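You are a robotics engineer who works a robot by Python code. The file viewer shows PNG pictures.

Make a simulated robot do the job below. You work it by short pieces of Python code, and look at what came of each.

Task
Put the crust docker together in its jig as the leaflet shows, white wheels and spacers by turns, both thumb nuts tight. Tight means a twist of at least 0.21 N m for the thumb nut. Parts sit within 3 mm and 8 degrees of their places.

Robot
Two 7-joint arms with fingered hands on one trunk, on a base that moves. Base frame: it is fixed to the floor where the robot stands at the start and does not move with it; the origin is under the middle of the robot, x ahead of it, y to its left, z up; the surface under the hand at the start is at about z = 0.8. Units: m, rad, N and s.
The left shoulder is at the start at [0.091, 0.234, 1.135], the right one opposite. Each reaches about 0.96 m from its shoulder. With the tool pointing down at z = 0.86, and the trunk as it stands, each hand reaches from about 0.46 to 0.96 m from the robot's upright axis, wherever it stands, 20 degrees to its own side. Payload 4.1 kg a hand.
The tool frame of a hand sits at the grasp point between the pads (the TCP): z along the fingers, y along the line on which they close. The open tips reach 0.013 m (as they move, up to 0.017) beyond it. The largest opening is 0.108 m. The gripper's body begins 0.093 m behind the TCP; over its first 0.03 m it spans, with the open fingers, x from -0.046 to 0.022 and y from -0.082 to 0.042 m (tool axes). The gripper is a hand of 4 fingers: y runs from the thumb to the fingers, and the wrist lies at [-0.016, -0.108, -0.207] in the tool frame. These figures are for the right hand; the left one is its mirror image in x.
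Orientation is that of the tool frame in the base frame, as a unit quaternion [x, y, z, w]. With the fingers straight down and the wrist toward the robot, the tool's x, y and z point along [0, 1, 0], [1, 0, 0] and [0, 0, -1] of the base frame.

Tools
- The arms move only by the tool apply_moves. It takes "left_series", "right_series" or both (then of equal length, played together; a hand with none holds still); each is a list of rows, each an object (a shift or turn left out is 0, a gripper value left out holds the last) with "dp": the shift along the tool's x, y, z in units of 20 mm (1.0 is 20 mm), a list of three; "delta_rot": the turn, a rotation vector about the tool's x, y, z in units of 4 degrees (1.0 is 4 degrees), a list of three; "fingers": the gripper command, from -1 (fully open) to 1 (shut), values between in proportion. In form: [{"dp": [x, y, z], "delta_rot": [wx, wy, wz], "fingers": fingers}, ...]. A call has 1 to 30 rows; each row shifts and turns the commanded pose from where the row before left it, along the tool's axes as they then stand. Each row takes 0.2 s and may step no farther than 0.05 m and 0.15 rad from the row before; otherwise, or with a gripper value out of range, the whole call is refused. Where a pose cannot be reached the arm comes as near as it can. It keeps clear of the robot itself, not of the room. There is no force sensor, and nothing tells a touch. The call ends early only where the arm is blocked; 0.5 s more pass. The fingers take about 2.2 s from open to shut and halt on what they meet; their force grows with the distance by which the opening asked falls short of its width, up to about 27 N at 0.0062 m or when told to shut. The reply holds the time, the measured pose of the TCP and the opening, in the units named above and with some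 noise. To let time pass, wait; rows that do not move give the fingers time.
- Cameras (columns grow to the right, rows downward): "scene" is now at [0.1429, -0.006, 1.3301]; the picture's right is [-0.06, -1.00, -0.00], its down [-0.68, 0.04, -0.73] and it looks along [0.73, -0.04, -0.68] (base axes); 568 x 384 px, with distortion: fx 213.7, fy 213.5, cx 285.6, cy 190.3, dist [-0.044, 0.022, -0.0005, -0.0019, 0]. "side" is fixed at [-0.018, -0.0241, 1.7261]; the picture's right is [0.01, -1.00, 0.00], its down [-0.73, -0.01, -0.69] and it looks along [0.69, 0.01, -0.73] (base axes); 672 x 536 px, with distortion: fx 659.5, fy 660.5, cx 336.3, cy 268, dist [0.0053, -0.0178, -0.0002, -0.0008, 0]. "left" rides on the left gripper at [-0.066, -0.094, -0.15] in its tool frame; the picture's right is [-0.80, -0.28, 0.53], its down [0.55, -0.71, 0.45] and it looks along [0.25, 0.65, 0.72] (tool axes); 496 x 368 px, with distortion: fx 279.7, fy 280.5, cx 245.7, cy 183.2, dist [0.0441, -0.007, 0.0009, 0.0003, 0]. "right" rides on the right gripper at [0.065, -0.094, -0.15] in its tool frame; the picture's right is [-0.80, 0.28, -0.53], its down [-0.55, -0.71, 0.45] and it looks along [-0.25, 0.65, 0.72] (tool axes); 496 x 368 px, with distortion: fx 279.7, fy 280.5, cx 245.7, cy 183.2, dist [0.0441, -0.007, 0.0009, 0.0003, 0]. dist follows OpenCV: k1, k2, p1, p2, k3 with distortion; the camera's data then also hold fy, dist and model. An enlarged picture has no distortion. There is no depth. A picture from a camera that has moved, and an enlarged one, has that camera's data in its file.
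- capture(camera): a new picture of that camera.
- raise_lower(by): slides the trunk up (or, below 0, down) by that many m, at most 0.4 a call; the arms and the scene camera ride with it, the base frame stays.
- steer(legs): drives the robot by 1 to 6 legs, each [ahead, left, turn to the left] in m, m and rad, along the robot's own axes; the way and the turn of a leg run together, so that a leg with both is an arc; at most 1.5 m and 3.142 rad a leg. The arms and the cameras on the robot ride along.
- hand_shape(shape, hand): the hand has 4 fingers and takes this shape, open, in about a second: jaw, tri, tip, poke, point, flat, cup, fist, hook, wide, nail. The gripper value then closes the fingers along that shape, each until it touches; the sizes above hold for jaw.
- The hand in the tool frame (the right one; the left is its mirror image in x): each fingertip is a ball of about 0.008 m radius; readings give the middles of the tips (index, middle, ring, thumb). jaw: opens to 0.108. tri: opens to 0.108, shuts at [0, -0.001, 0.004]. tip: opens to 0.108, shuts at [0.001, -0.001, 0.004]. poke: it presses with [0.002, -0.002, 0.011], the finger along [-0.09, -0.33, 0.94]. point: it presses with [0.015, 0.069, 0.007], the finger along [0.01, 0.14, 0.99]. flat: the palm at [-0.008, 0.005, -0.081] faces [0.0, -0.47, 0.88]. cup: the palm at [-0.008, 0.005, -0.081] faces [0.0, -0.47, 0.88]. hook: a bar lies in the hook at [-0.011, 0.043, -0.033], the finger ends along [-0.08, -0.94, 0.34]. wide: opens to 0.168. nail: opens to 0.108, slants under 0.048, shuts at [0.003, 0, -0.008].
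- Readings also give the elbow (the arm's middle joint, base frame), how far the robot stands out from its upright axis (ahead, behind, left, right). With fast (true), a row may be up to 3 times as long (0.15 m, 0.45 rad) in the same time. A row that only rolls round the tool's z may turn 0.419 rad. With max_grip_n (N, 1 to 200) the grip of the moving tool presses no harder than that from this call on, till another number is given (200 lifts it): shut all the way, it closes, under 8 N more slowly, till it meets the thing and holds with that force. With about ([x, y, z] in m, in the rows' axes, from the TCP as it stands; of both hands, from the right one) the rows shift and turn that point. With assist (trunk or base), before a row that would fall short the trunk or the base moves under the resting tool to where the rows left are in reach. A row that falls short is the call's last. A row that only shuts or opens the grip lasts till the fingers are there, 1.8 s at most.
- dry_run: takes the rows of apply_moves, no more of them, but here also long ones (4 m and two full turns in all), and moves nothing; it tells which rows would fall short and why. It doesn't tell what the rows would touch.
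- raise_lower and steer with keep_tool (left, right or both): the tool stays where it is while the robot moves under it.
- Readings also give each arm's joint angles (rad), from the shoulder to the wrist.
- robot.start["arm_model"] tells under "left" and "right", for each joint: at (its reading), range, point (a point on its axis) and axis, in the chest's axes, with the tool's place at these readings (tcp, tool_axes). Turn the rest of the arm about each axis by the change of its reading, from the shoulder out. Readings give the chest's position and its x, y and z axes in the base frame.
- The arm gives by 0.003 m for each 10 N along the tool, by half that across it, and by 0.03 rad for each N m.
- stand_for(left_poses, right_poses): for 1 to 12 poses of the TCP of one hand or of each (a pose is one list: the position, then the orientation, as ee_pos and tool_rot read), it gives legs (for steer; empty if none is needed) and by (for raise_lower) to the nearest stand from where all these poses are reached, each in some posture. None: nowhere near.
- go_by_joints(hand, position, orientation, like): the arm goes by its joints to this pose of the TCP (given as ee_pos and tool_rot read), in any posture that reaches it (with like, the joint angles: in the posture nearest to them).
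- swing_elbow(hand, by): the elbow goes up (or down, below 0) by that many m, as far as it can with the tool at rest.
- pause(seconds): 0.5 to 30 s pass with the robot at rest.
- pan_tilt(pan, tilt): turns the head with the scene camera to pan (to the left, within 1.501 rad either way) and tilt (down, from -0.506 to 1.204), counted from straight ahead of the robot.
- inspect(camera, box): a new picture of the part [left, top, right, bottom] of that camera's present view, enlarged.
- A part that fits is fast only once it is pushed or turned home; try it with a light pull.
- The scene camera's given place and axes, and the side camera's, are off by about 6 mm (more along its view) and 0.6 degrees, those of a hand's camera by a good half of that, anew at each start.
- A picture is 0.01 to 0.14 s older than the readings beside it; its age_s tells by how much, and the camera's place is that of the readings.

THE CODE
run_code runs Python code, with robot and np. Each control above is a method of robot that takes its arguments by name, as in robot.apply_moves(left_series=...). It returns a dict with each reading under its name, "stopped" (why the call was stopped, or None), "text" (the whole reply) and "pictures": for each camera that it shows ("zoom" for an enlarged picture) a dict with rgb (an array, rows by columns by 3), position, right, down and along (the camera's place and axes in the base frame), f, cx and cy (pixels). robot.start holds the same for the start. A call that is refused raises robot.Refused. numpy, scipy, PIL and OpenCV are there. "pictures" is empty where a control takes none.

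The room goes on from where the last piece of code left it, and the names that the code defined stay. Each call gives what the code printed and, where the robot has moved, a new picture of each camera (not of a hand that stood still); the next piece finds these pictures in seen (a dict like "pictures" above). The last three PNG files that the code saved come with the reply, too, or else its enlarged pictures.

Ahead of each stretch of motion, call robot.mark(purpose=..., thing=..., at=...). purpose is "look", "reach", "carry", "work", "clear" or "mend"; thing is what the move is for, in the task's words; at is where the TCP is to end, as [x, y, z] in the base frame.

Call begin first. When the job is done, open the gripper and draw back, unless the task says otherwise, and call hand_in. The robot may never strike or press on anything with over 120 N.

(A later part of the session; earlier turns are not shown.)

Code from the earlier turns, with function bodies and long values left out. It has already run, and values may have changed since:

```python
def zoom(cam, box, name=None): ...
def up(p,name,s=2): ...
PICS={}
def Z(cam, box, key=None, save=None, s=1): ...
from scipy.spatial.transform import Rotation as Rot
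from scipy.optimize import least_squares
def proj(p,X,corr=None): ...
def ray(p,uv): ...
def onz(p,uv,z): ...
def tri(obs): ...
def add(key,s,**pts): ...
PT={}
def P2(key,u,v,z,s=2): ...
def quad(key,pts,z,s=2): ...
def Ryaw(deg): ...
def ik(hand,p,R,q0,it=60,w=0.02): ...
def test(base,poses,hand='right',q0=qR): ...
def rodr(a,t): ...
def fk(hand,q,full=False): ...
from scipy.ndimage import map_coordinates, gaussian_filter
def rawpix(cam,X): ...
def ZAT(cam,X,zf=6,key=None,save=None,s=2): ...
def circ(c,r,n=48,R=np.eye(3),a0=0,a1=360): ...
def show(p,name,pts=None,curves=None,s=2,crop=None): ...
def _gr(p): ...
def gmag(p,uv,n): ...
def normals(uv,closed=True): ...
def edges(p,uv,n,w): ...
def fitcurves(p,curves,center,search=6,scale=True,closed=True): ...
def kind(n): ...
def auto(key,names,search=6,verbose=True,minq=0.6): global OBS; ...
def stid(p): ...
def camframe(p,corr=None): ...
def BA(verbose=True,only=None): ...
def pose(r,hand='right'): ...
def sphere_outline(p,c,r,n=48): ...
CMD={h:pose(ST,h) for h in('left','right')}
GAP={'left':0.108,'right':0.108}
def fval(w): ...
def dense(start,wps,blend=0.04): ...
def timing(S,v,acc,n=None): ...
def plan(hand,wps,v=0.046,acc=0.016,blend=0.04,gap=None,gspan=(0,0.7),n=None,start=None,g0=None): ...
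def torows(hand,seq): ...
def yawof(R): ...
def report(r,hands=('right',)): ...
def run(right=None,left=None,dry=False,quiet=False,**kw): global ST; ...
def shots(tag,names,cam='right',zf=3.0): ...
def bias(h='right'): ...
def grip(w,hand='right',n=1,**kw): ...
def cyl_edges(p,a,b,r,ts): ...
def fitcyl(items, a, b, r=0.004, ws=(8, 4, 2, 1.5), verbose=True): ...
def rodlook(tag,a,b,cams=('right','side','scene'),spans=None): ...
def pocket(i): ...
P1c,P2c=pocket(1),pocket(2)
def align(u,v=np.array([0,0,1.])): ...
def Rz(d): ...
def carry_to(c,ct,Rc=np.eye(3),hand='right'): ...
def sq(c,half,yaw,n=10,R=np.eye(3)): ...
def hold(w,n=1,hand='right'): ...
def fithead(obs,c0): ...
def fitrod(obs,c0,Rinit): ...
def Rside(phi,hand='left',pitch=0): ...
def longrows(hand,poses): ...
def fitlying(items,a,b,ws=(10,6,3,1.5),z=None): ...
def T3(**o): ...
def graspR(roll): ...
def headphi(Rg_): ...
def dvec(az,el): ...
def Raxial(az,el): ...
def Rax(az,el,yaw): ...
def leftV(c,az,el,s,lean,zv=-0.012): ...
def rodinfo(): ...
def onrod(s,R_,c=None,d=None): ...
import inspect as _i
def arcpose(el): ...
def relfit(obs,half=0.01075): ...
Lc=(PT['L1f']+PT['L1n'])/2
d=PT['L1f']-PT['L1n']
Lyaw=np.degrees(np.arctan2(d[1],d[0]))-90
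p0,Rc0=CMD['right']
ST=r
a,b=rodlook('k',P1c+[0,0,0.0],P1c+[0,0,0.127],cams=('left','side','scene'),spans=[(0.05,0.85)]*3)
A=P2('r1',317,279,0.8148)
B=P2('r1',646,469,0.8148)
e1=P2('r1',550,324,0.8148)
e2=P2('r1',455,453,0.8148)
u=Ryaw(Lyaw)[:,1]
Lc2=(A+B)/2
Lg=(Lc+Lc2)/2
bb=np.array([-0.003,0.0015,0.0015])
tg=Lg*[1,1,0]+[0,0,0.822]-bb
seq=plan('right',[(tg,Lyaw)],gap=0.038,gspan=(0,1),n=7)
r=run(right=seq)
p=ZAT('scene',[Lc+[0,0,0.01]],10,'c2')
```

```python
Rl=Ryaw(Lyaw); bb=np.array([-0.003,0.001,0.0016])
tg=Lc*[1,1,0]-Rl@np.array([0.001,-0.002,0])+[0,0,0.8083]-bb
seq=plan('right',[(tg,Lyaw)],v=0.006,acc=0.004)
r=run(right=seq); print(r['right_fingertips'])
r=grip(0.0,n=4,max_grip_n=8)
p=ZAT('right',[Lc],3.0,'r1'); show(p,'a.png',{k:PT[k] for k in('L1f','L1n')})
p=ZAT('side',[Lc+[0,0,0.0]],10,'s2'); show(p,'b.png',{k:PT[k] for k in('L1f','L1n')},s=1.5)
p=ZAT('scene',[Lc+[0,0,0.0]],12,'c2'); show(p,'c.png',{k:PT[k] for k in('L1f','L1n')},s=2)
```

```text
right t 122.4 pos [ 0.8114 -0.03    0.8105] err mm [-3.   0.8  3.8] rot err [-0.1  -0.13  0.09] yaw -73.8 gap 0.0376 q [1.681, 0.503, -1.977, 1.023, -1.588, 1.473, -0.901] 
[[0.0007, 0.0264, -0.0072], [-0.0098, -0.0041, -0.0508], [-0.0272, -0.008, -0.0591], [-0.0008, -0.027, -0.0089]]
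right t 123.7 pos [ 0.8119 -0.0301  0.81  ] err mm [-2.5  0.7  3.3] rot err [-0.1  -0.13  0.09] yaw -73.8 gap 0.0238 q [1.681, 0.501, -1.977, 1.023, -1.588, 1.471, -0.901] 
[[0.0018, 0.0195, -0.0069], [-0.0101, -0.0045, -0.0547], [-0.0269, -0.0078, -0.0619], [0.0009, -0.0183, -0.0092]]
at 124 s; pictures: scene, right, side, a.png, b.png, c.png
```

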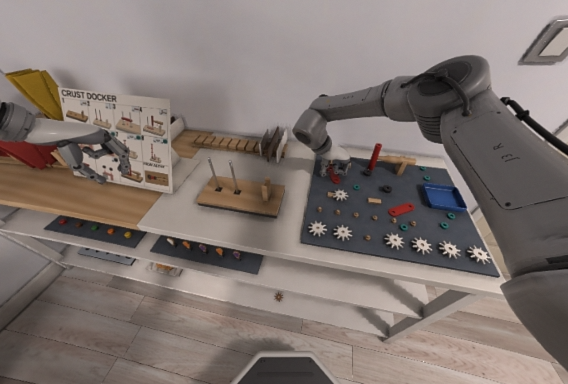

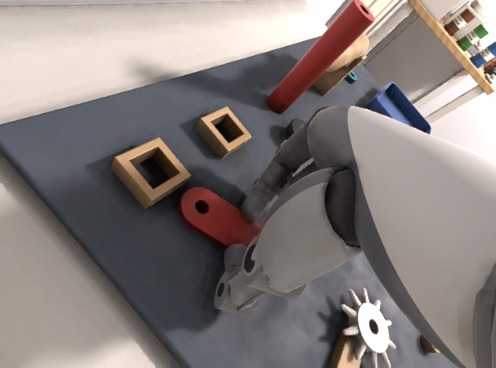

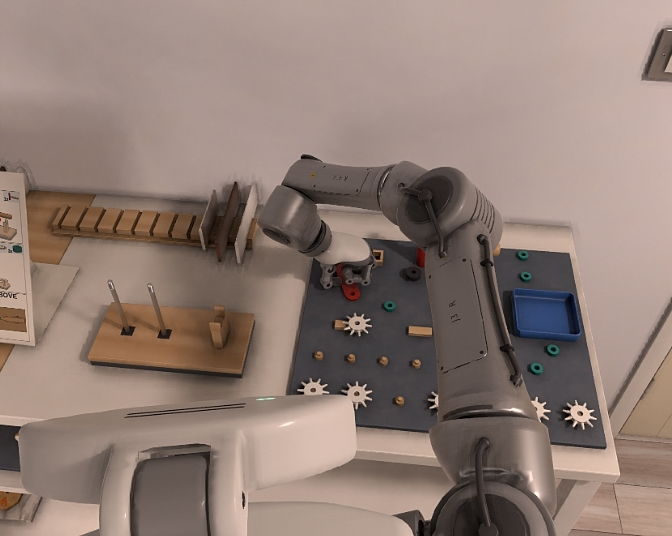

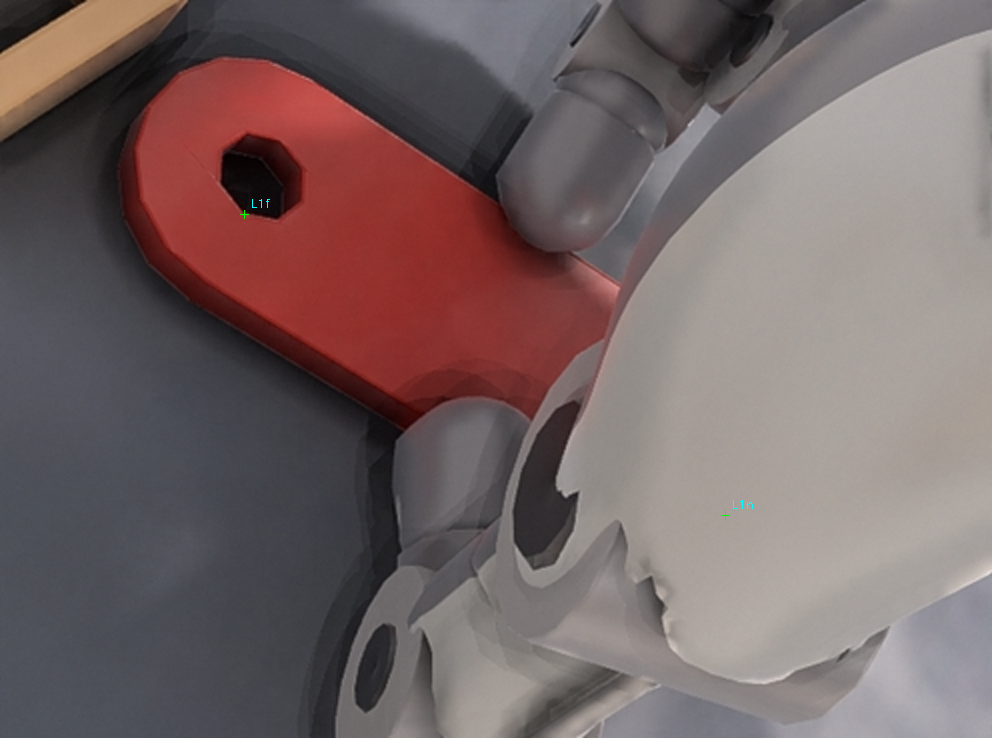

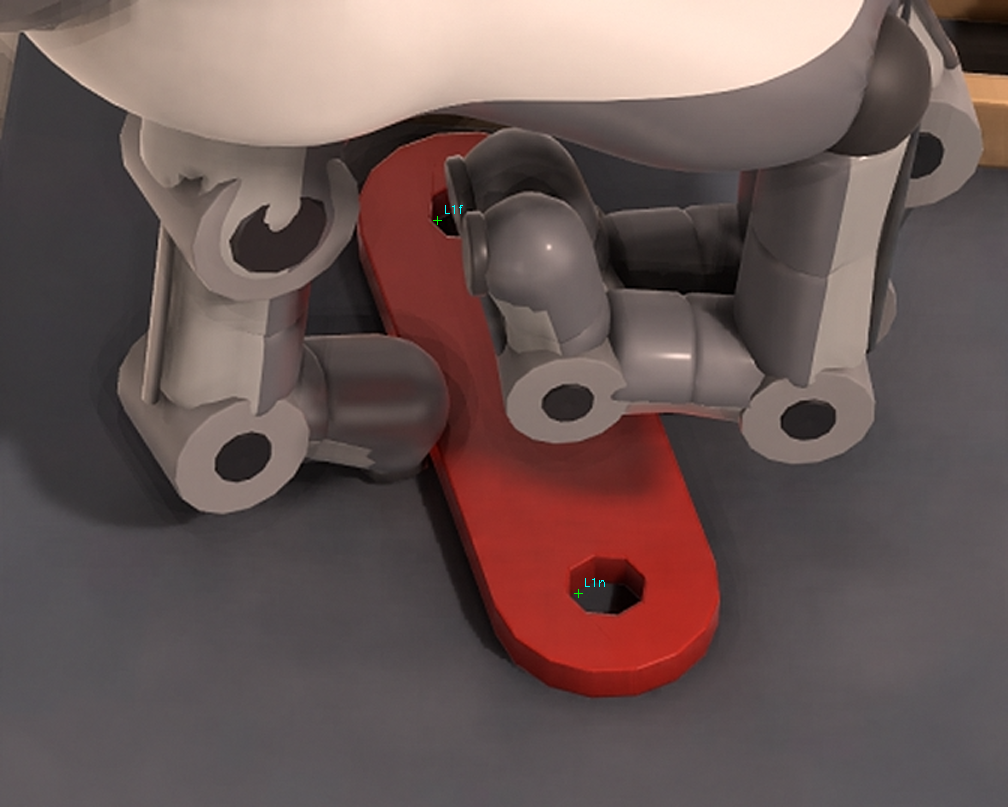

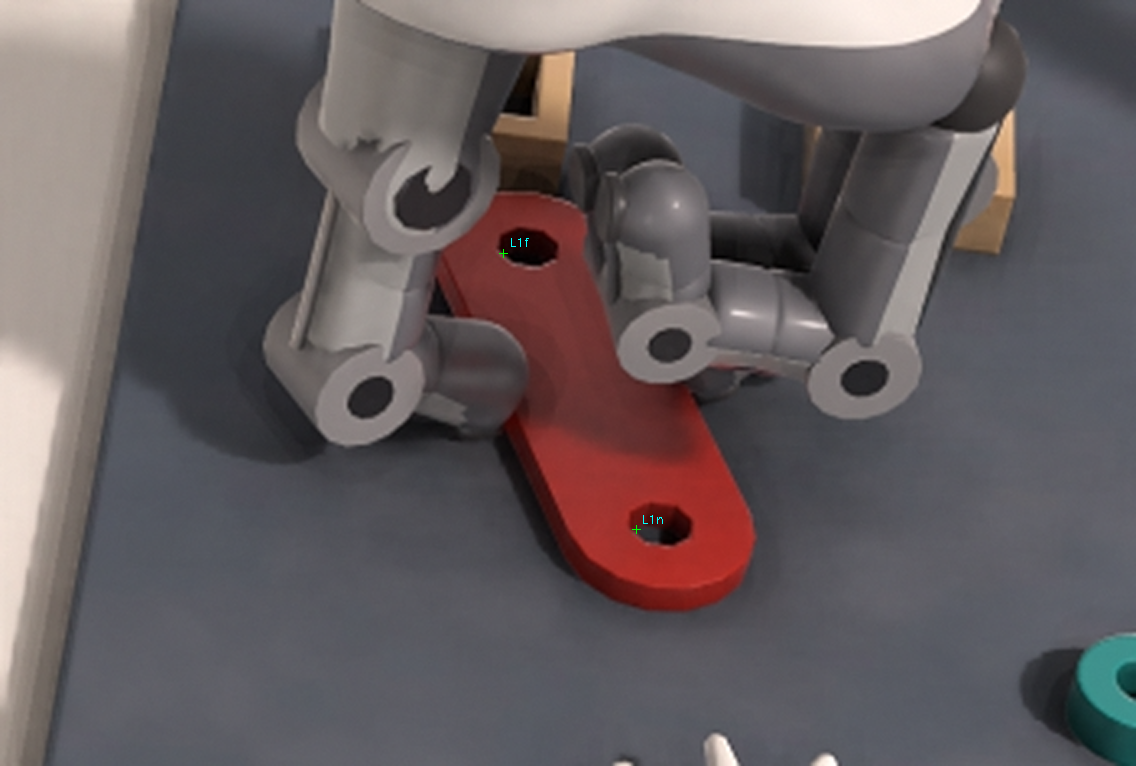

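```python
robot.mark(purpose='carry',thing='first link',at=[0.679,0.316,0.94])
p0,Rc0=CMD['right']
seq=[(p0+[0,0,d],Rc0,0.0) for d in(0.002,0.005,0.010,0.017,0.024,0.028)]
r=run(right=seq); print(r['right_fingertips'])
pm,Rm=pose(ST)
X=pm+[0,0,0.005]
p=ZAT('right',[X],3.0,'r1'); show(p,'a.png')
p=ZAT('side',[X],10,'s2'); show(p,'b.png',s=1.5)
p=ZAT('scene',[X],12,'c2'); show(p,'c.png',s=2)
```

```text
right t 125.4 pos [ 0.8111 -0.0296  0.8367] err mm [-3.3  1.2  2. ] rot err [0.  0.  0.2] yaw -73.7 gap 0.02 q [1.731, 0.524, -1.993, 1.051, -1.55, 1.485, -0.915] 
[[0.0015, 0.0193, -0.0084], [-0.0097, -0.0032, -0.0638], [-0.0267, -0.0055, -0.0706], [0.0008, -0.0181, -0.0081]]
at 125 s; pictures: scene, right, side, a.png, b.png, c.png
```

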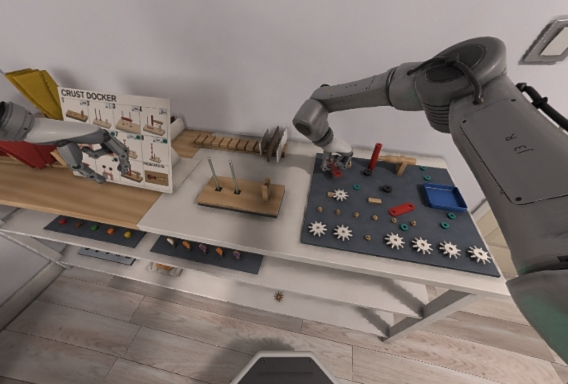

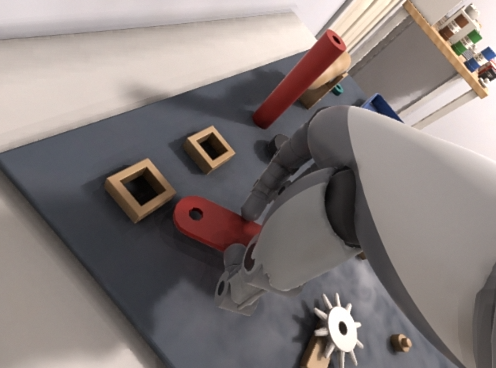

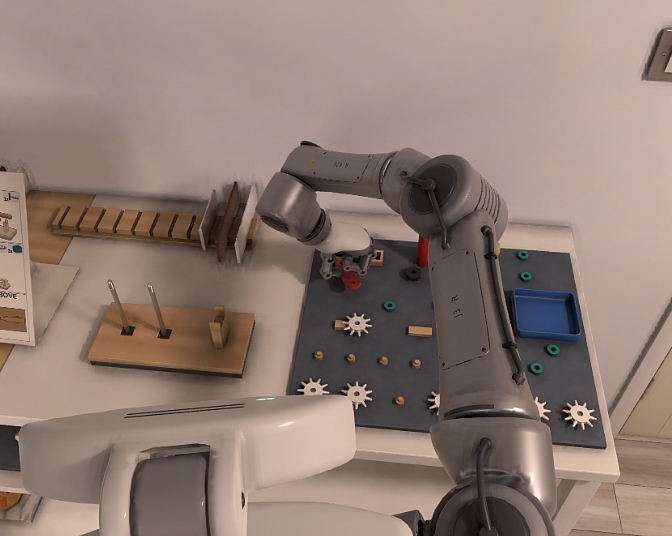

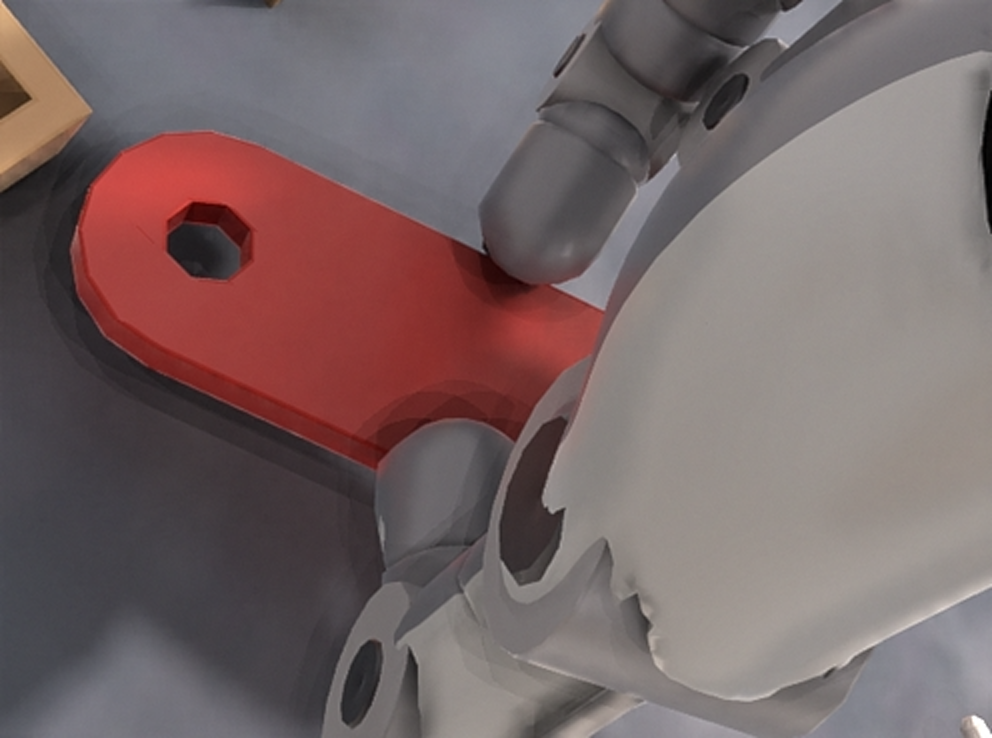

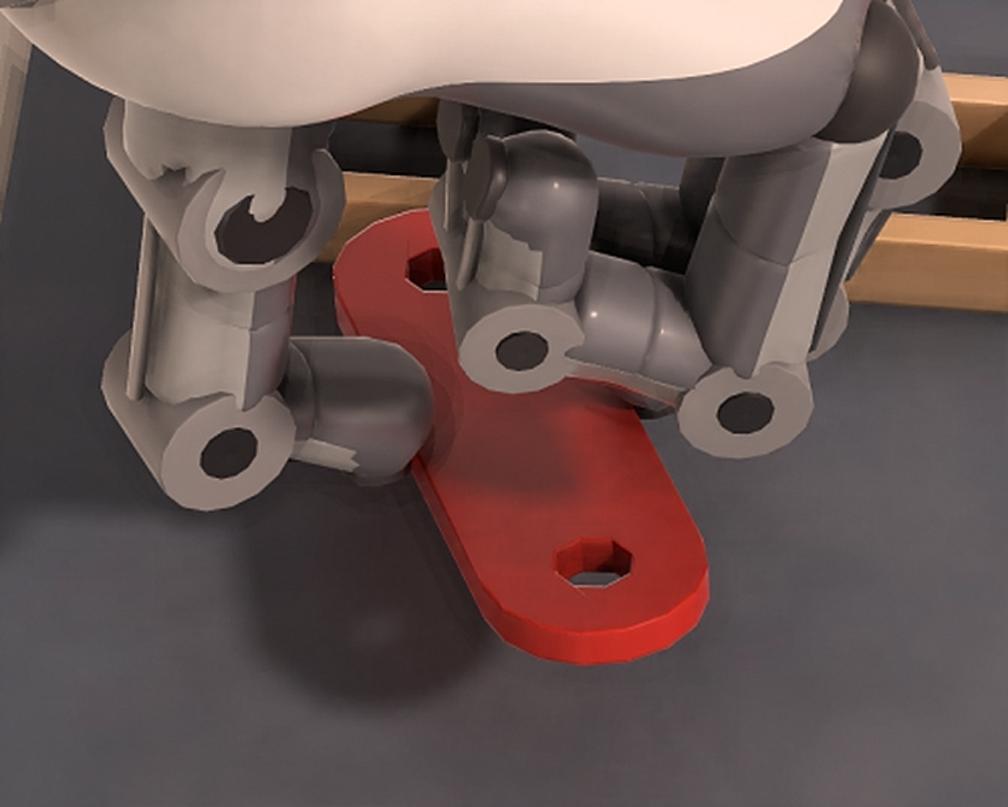

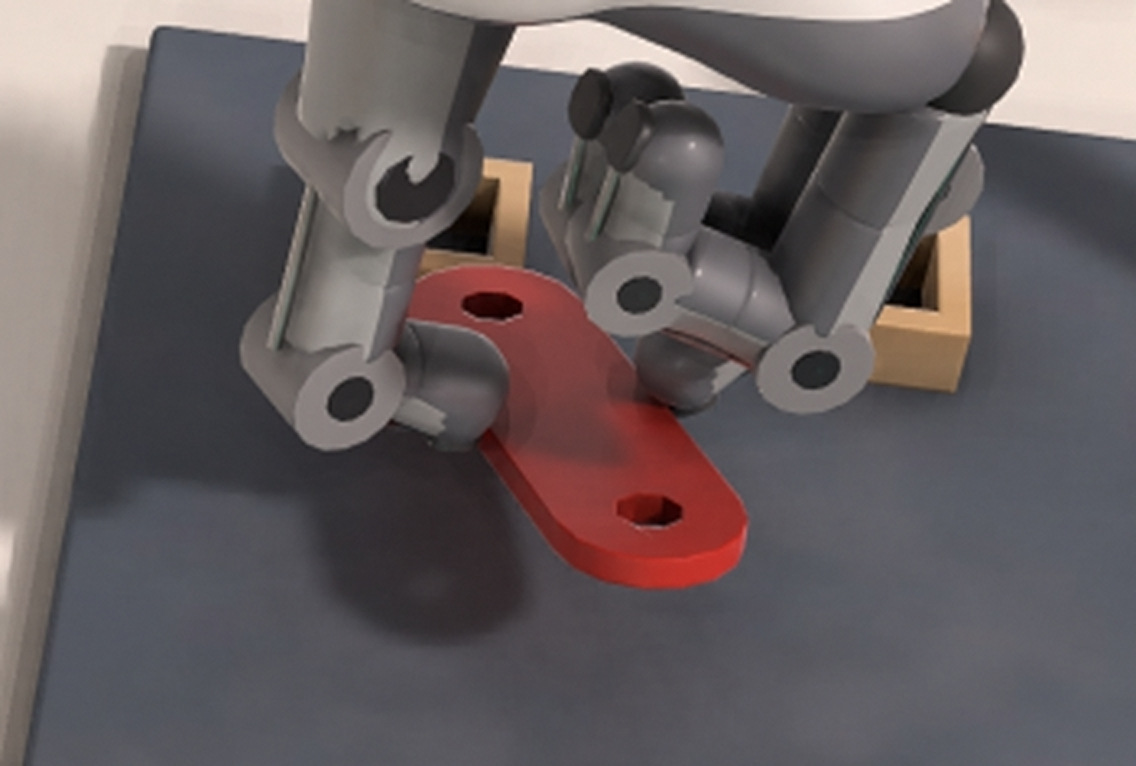

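```python
def px(u,v,s): return np.array([(u+.5)/s-.5,(v+.5)/s-.5])
def fitlink(obs,c0,R0_):
    # obs: list of (key,s,sign,(u,v)); sign +1: hole on tool +x side
    def f(x):
        d=R0_@Rot.from_euler('zy',x[3:]).as_matrix()[:,0]
        return np.concatenate([(proj(PICS[k],x[:3]+sg*0.0325*d)-px(*uv,s))*np.linalg.norm(np.array(PICS[k]['position'])-x[:3])/PICS[k]['f']*1000 for k,s,sg,uv in obs])
    s=least_squares(f,np.r_[c0,0,0],x_scale=[1e-3]*3+[1e-2]*2); d=R0_@Rot.from_euler('zy',s.x[3:]).as_matrix()[:,0]
    print('centre',s.x[:3],'az %.1f el %.1f'%(np.degrees(np.arctan2(d[1],d[0])),np.degrees(np.arcsin(d[2]))),'res mm',s.fun.round(2)); return s.x[:3],d
c,d=fitlink([('r1',2,1,(209,241)),('c2',2,1,(492,305)),('s2',1.5,-1,(594,563)),('c2',2,-1,(650,510))],pm,Rm)
print(Rm.T@(c-pm),Rm.T@d)
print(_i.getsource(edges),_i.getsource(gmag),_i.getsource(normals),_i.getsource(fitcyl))
```

```text
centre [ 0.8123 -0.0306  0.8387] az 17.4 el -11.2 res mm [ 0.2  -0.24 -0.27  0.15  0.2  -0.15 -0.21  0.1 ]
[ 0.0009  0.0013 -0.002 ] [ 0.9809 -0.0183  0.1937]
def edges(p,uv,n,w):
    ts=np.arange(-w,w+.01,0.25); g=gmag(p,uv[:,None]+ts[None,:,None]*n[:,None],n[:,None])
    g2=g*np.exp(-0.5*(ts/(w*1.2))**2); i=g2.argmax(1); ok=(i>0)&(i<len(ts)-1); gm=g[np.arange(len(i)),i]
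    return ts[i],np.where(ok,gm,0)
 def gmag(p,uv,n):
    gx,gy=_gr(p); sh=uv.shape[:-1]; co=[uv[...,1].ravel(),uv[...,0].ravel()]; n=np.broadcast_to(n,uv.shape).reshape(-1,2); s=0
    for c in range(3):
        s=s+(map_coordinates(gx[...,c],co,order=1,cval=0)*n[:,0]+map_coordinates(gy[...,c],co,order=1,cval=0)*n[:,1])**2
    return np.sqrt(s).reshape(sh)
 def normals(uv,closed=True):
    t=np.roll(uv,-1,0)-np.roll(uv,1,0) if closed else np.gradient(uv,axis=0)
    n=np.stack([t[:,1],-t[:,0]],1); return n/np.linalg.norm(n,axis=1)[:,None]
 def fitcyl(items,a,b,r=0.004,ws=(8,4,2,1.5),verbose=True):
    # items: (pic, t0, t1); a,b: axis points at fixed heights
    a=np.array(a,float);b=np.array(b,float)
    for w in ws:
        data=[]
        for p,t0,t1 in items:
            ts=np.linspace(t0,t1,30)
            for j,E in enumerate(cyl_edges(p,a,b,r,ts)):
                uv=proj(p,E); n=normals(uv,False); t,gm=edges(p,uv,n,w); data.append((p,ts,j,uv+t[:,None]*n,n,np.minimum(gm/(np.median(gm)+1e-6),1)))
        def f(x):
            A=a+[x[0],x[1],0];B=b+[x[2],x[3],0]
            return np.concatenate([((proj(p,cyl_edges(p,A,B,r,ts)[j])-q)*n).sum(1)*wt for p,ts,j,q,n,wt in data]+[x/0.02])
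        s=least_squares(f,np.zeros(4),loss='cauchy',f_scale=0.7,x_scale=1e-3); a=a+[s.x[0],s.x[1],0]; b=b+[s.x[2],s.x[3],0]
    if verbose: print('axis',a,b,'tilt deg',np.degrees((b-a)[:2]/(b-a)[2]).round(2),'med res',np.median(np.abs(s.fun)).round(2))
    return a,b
at 125 s; pictures: none, as the robot has not moved
```

```python
RA=np.array([0.6819,0.3487,0.953]); RB=np.array([0.6763,0.2839,0.953]); JD=(RA-RB)/np.linalg.norm(RA-RB)
def frame_xy(d,yv):
    x=d/np.linalg.norm(d); y=yv-x*(yv@x); y/=np.linalg.norm(y); return np.stack([x,y,np.cross(x,y)],1)
ct=Rm.T@(c-pm); Ft=frame_xy(Rm.T@d,np.array([0,1.,0]))     # link frame in the tool (z down)
Fw=frame_xy(JD,np.array([1.,0,0])); Rt=Fw@Ft.T; print(Fw[:,2],Rt)
bj=np.array([-0.003,0.0013,0.002])
cw=(RA+RB)/2+[0,0,0.018]
tg=cw-Rt@ct-bj
p0,Rc0=CMD['right']
seq=plan('right',[(p0+[-0.01,0.02,0.15],Rc0,0.10),(tg+[0,0,0.025],Rt,0.03),(tg,Rt)],v=0.04,acc=0.010)
print([np.round(s[0],3) for s in seq])
r=run(right=seq,dry=True)
```

```text
[ 0.  0. -1.] [[ 0.1024  0.9945  0.0202]
 [ 0.9757 -0.1043  0.1927]
 [ 0.1938  0.     -0.981 ]]
[array([ 0.814, -0.03 ,  0.841]), array([ 0.813, -0.028,  0.856]), array([ 0.811, -0.025,  0.882]), array([ 0.808, -0.017,  0.916]), array([0.801, 0.   , 0.95 ]), array([0.791, 0.025, 0.972]), array([0.784, 0.042, 0.98 ]), array([0.776, 0.065, 0.985]), array([0.764, 0.095, 0.987]), array([0.752, 0.127, 0.988]), array([0.74 , 0.159, 0.988]), array([0.728, 0.191, 0.989]), array([0.716, 0.223, 0.99 ]), array([0.704, 0.255, 0.991]), array([0.692, 0.284, 0.991]), array([0.685, 0.302, 0.991]), array([0.681, 0.313, 0.984]), array([0.681, 0.315, 0.972]), array([0.681, 0.315, 0.967])]
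19 rows: every row is in reach
right fingertips at the last pose, as now bent (base frame): [[0.697, 0.314, 0.977], [0.673, 0.295, 1.029], [0.669, 0.277, 1.032], [0.66, 0.317, 0.976]]
at 125 s; pictures: scene, side
```

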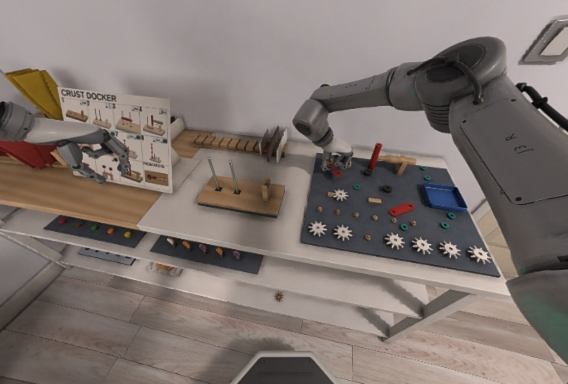

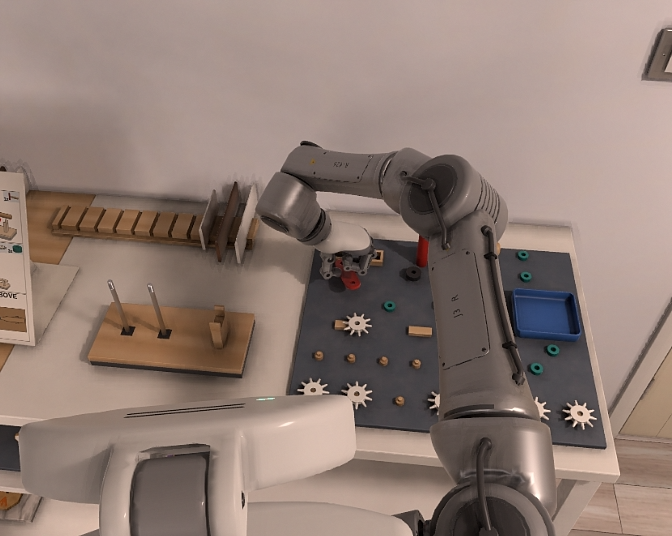

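```python
tg=tg+[0,0,0.005]
seq=plan('right',[(p0+[-0.01,0.02,0.15],Rc0,0.10),(tg+[0,0,0.02],Rt,0.03),(tg,Rt)],v=0.04,acc=0.010)
r=run(right=seq); print(r['right_fingertips'])
pm,Rm=pose(ST); X=pm+Rm@ct; dd=Rm@Ft[:,0]
pts={'A':X+dd*0.0325,'B':X-dd*0.0325,'rA':RA,'rB':RB}
p=ZAT('right',[X+dd*0.01],3.0,'r1'); show(p,'a.png',pts)
p=ZAT('left',[X+[0,0,-0.01]],3.5,'l1'); show(p,'b.png',pts)
p=ZAT('scene',[X+[0,0,-0.01]],8,'c2'); show(p,'c.png',pts,s=2)
```

```text
right t 129.7 pos [0.6787 0.3153 0.974 ] err mm [-2.   0.7  2.1] rot err [-0.04  0.02 -0.03] yaw -6.0 gap 0.0199 q [2.019, 0.291, -1.689, 1.311, -1.728, 1.154, -1.318] 
[[0.0015, 0.0193, -0.0084], [-0.0097, -0.0032, -0.0638], [-0.0275, -0.0035, -0.071], [0.0008, -0.0181, -0.0081]]
at 130 s; pictures: scene, right, side, a.png, b.png, c.png
```

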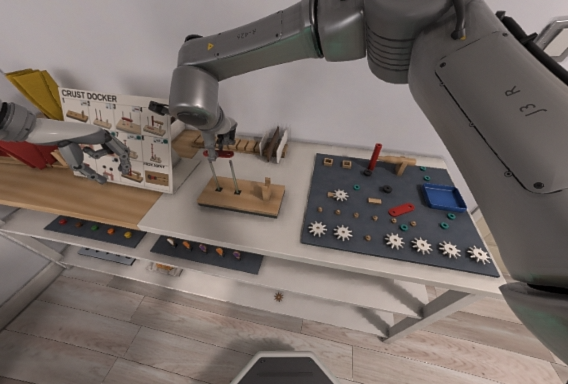

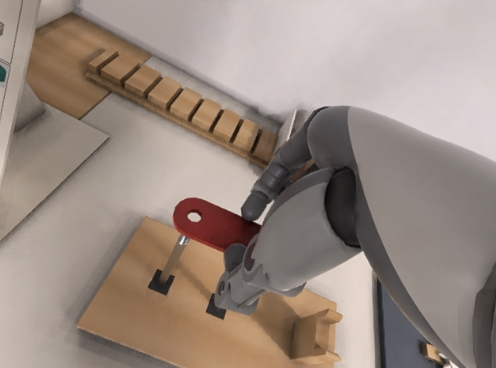

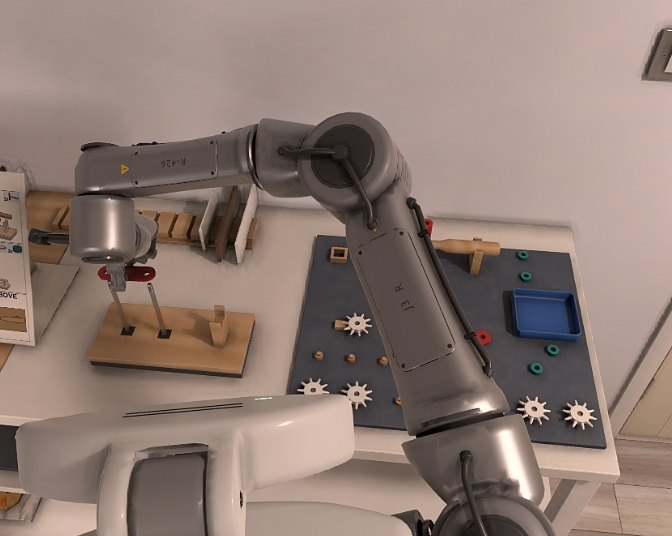

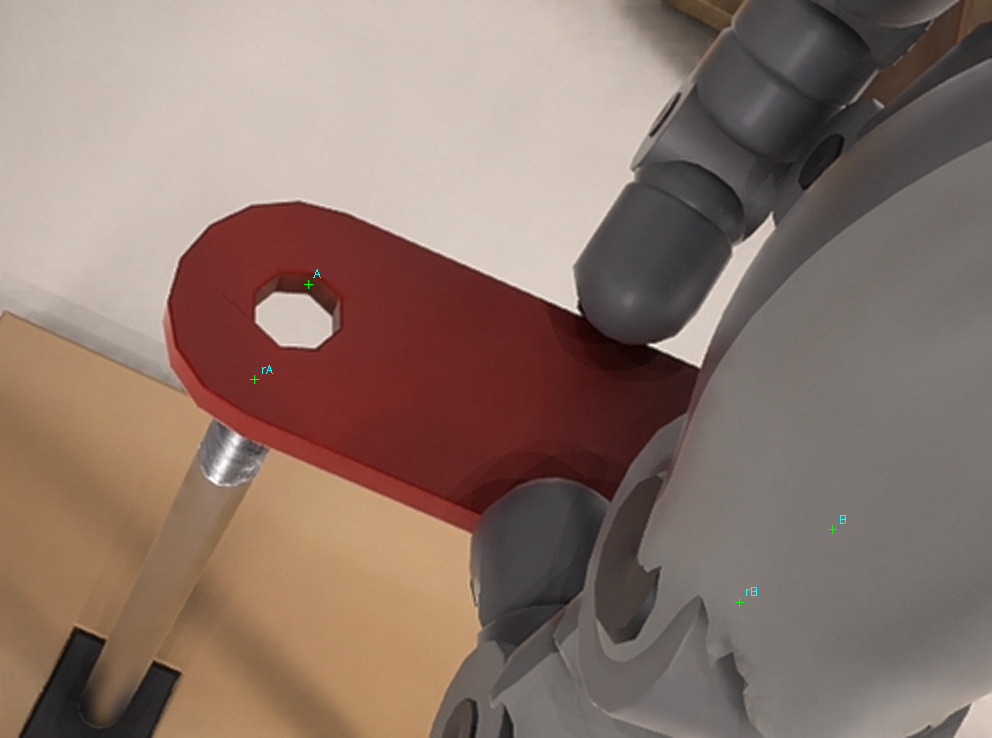

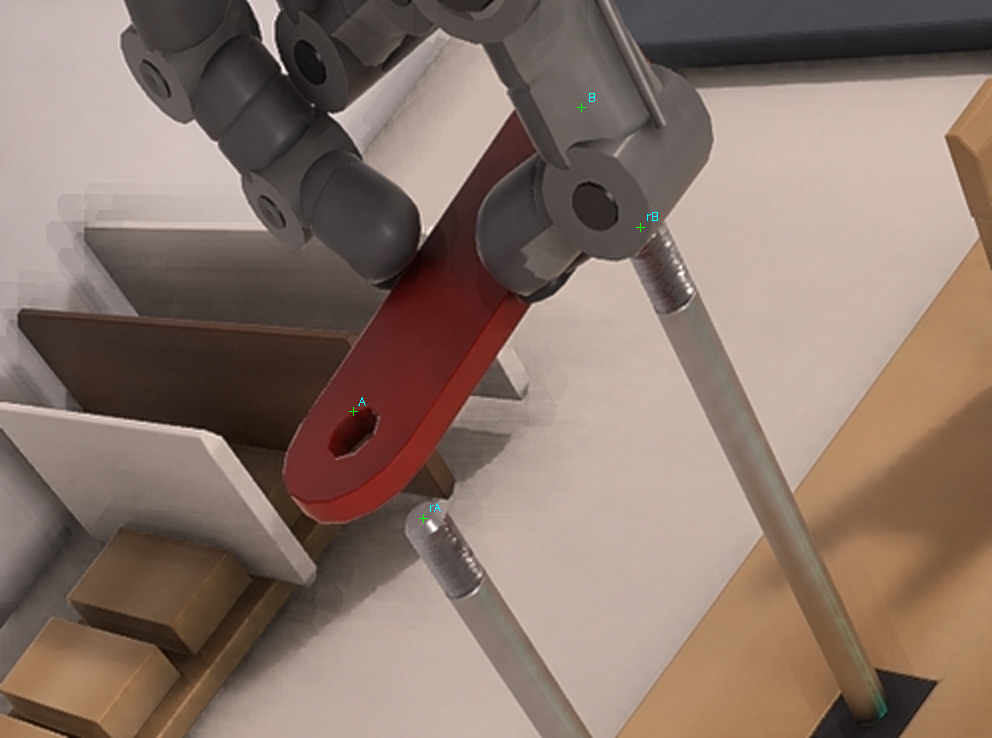

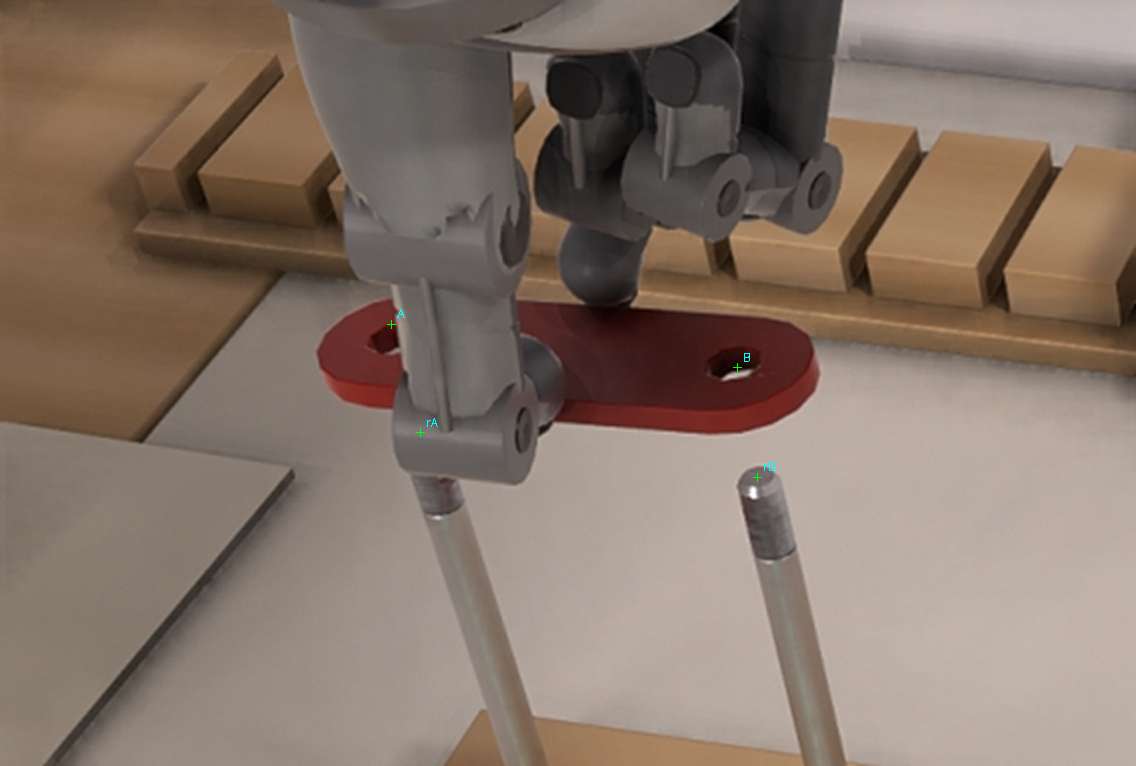

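```python
p=ZAT('side',[X+[0,0,-0.01]],8,'s2')
def ismask(p,uv,kindc):
    im=p['rgb'].astype(float); c=np.stack([map_coordinates(im[...,k],[uv[:,1],uv[:,0]],order=1,cval=0) for k in range(3)],1)+1
    if kindc=='red': return (c[:,0]>1.9*c[:,1])&(c[:,0]>1.9*c[:,2])&(c[:,0]>35)
    if kindc=='teal': return (c[:,1]>1.5*c[:,0])&(c[:,2]>1.3*c[:,0])
    if kindc=='white': return c.min(1)>110
    return np.ones(len(uv),bool)
def fitmodel(keys,model,c,R,kindc=None,ws=(10,5,3,2,1.5),dof=(1,1,1,1,1,1),verbose=True):
    # model(camera origin in object frame) -> list of (points, tangents, outward normals) in the object frame
    c=np.array(c,float); R=np.array(R)
    for w in ws:
        data=[]
        for k in keys:
            p=PICS[k]; o=camframe(p)[0]; P,T,N=model(R.T@(o-c)); Xw=c+P@R.T; uv=proj(p,Xw)
            t=proj(p,Xw+1e-4*T@R.T)-uv; n=np.stack([t[:,1],-t[:,0]],1); n/=np.linalg.norm(n,axis=1)[:,None]+1e-12
            sg=np.sign(((proj(p,Xw+1e-4*N@R.T)-uv)*n).sum(1)); n*=sg[:,None]
            H,W=p['rgb'].shape[:2]; ins=(uv[:,0]>w+2)&(uv[:,0]<W-w-3)&(uv[:,1]>w+2)&(uv[:,1]<H-w-3)
            tt,gm=edges(p,uv,n,w); q=uv+tt[:,None]*n
            ok=ins&(gm>0)&ismask(p,q-2.0*n,kindc)
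            if ok.sum()<3: continue
            wt=np.minimum(gm/(np.median(gm[ok])+1e-6),1)
            data.append((p,P[ok],q[ok],n[ok],wt[ok]))
        def f(x):
            Rn=R@Rot.from_rotvec(x[3:]).as_matrix()
            return np.concatenate([((proj(p,c+x[:3]+P@Rn.T)-q)*n).sum(1)*wt for p,P,q,n,wt in data]+[x/np.where(dof,[.02]*3+[.5]*3,1e-6)])
        s=least_squares(f,np.zeros(6),loss='cauchy',f_scale=max(0.7,w/4),x_scale=[1e-3]*3+[2e-2]*3); c=c+s.x[:3]; R=R@Rot.from_rotvec(s.x[3:]).as_matrix()
    if verbose: print('c',c,'n',[(d[0]['cam'],len(d[1])) for d in data],'med res',np.median(np.abs(s.fun)).round(2))
    return c,R
def stadium(a,r,n=14,m=14):
    th=np.linspace(-np.pi/2,np.pi/2,n+2)[1:-1]; xs=np.linspace(-a,a,m)
    P=np.vstack([np.c_[a+r*np.cos(th),r*np.sin(th)],np.c_[-a-r*np.cos(th),r*np.sin(th)],np.c_[xs,0*xs+r],np.c_[xs,0*xs-r]])
    N=np.vstack([np.c_[np.cos(th),np.sin(th)],np.c_[-np.cos(th),np.sin(th)],np.c_[0*xs,0*xs+1],np.c_[0*xs,0*xs-1]])
    return P,N
def prism(P,N,h,o,holes=(),hr=0.0047,top_all=False):
    # top face at z=0, bottom at z=-h; far edges from the top outline, near edges from the bottom outline
    near=((o[:2]-P)*N).sum(1)>0; Z_=np.where(near,-h,0.)
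    Ps=[np.c_[P,Z_]]; Ns=[np.c_[N,np.where(near,-0.0,0.)]]
    if top_all: Ps.append(np.c_[P[near],np.zeros(near.sum())]); Ns.append(np.c_[N[near],np.zeros(near.sum())])
    th=np.linspace(0,2*np.pi,20,endpoint=False); U=np.c_[np.cos(th),np.sin(th),0*th]
    for hc in holes: Ps.append(np.array([*hc,0])+hr*U); Ns.append(-U)
    P_=np.vstack(Ps); N_=np.vstack(Ns); return P_,np.cross([0,0,1.],N_),N_
LP,LN=stadium(0.0325,0.0138)
linkmodel=lambda o: prism(LP,LN,0.006,o,holes=[(0.0325,0),(-0.0325,0)],top_all=True)
def showmodel(keys,model,c,R,extra=None):
    for k,nm in zip(keys,'abc'):
        p=PICS[k]; P,_,_=model(R.T@(camframe(p)[0]-c)); show(p,nm+'.png',extra,[c+P@R.T],s=1.5 if p['cam']=='side' else 2)
c,d=fitlink([('r1',2,1,(298,311)),('l1',2,1,(354,433)),('c2',2,-1,(735,364))],X,Rm@Ft)
RL=frame_xy(d,np.array([-1.,0,0]))
c,RL=fitmodel(['r1','l1','c2','s2'],linkmodel,c,RL,'red',ws=(5,3,2,1.5)); print(RL,'az',np.degrees(np.arctan2(RL[1,0],RL[0,0])),'A',c+0.0325*RL[:,0]-RA,'B',c-0.0325*RL[:,0]-RB)
showmodel(['r1','l1','s2'],linkmodel,c,RL,{'rA':RA,'rB':RB})
```

```text
centre [0.6806 0.3164 0.9743] az 86.2 el -3.0 res mm [-0.55 -1.55  1.44 -0.27 -0.02 -0.  ]
c [0.6804 0.3162 0.9753] n [('right', 22), ('left', 40), ('scene', 75), ('side', 67)] med res 0.26
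[[ 0.0994 -0.9946  0.0284]
 [ 0.9921  0.1013  0.0741]
 [-0.0765  0.0209  0.9968]] az 84.27759570927395 A [ 0.0017 -0.0002  0.0198] B [0.0009 0.0001 0.0248]
at 130 s; pictures: a.png, b.png, c.png
```

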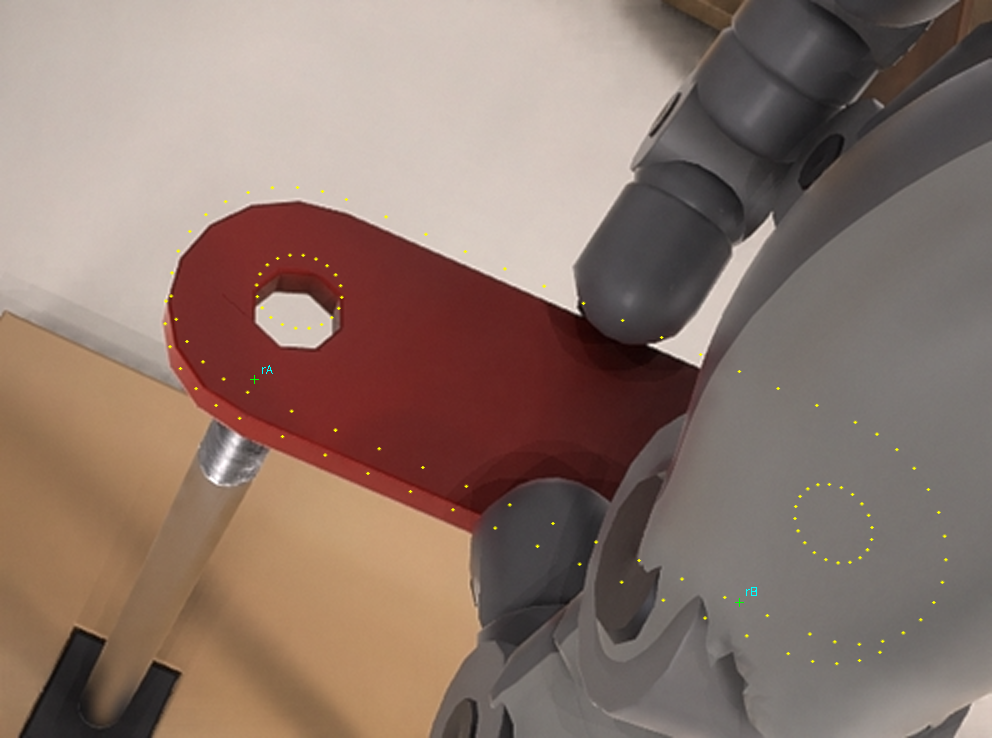

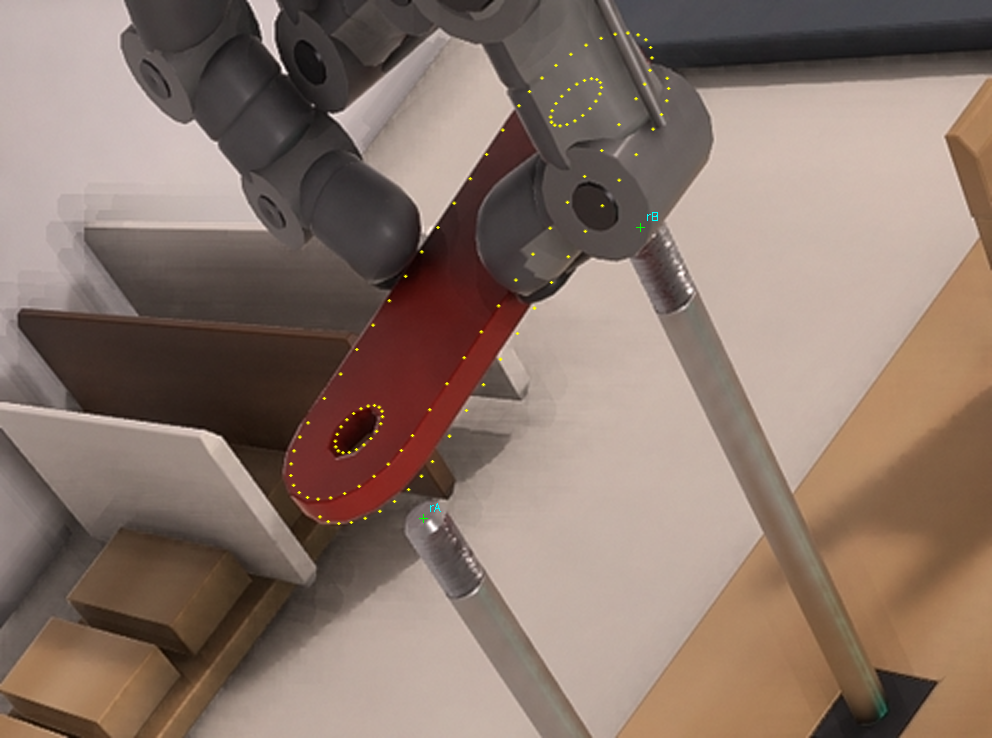

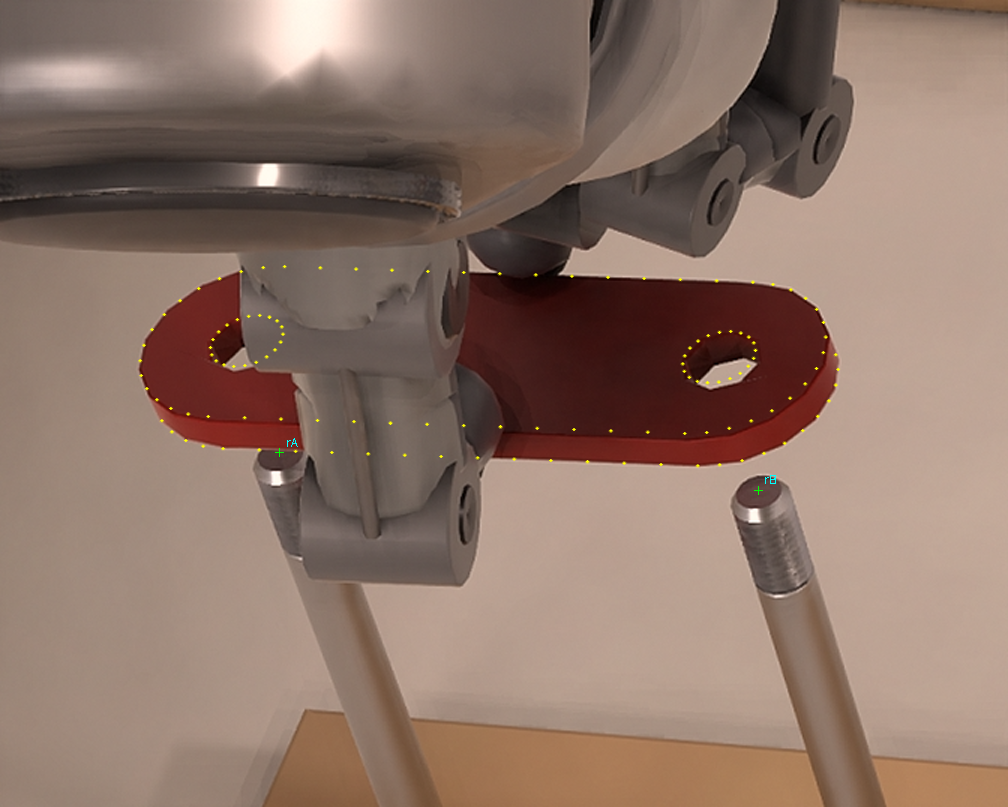

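```python
Rw=frame_xy(JD,np.array([-1.,0,0])); Rc=Rw@RL.T
print(np.degrees(Rot.from_matrix(Rc).as_rotvec()))
cw=(RA+RB)/2+[0,0,0.0095]
tg,Rt=carry_to(c,cw,Rc)
seq=plan('right',[(tg,Rt)],v=0.008,acc=0.004)
r=run(right=seq); print(r['right_fingertips'])
def look4(X,zr=3.0,zl=3.5,zc=8,zs=8):
    ZAT('right',[X],zr,'r1'); ZAT('left',[X],zl,'l1'); ZAT('scene',[X],zc,'c2'); ZAT('side',[X],zs,'s2')
look4(cw+[0,0.003,-0.005])
c,RL=fitmodel(['l1','c2','s2'],linkmodel,cw,Rw,'red',ws=(8,5,3,2,1.5)); print(np.degrees(Rot.from_matrix(RL@Rw.T).as_rotvec()),'A',c+0.0325*RL[:,0]-RA,'B',c-0.0325*RL[:,0]-RB)
showmodel(['r1','l1','s2'],linkmodel,c,RL,{'rA':RA,'rB':RB})
```

```text
[ 4.2592 -1.601   0.8287]
right t 131.4 pos [0.6778 0.3171 0.9601] err mm [-1.8  2.1  1.1] rot err [-0.29  0.18 -0.01] yaw -5.2 gap 0.0201 q [2.0, 0.314, -1.702, 1.384, -1.813, 1.086, -1.208] 
[[0.0015, 0.0193, -0.0084], [-0.0097, -0.0032, -0.0638], [-0.0275, -0.0035, -0.071], [0.0009, -0.0175, -0.0092]]
c [0.6804 0.3172 0.9615] n [('left', 41), ('scene', 78), ('side', 54)] med res 0.3
[-0.1074  0.7688 -0.1672] A [0.0014 0.0009 0.0084] B [0.0012 0.001  0.0086]
at 131 s; pictures: scene, right, side, a.png, b.png, c.png
```

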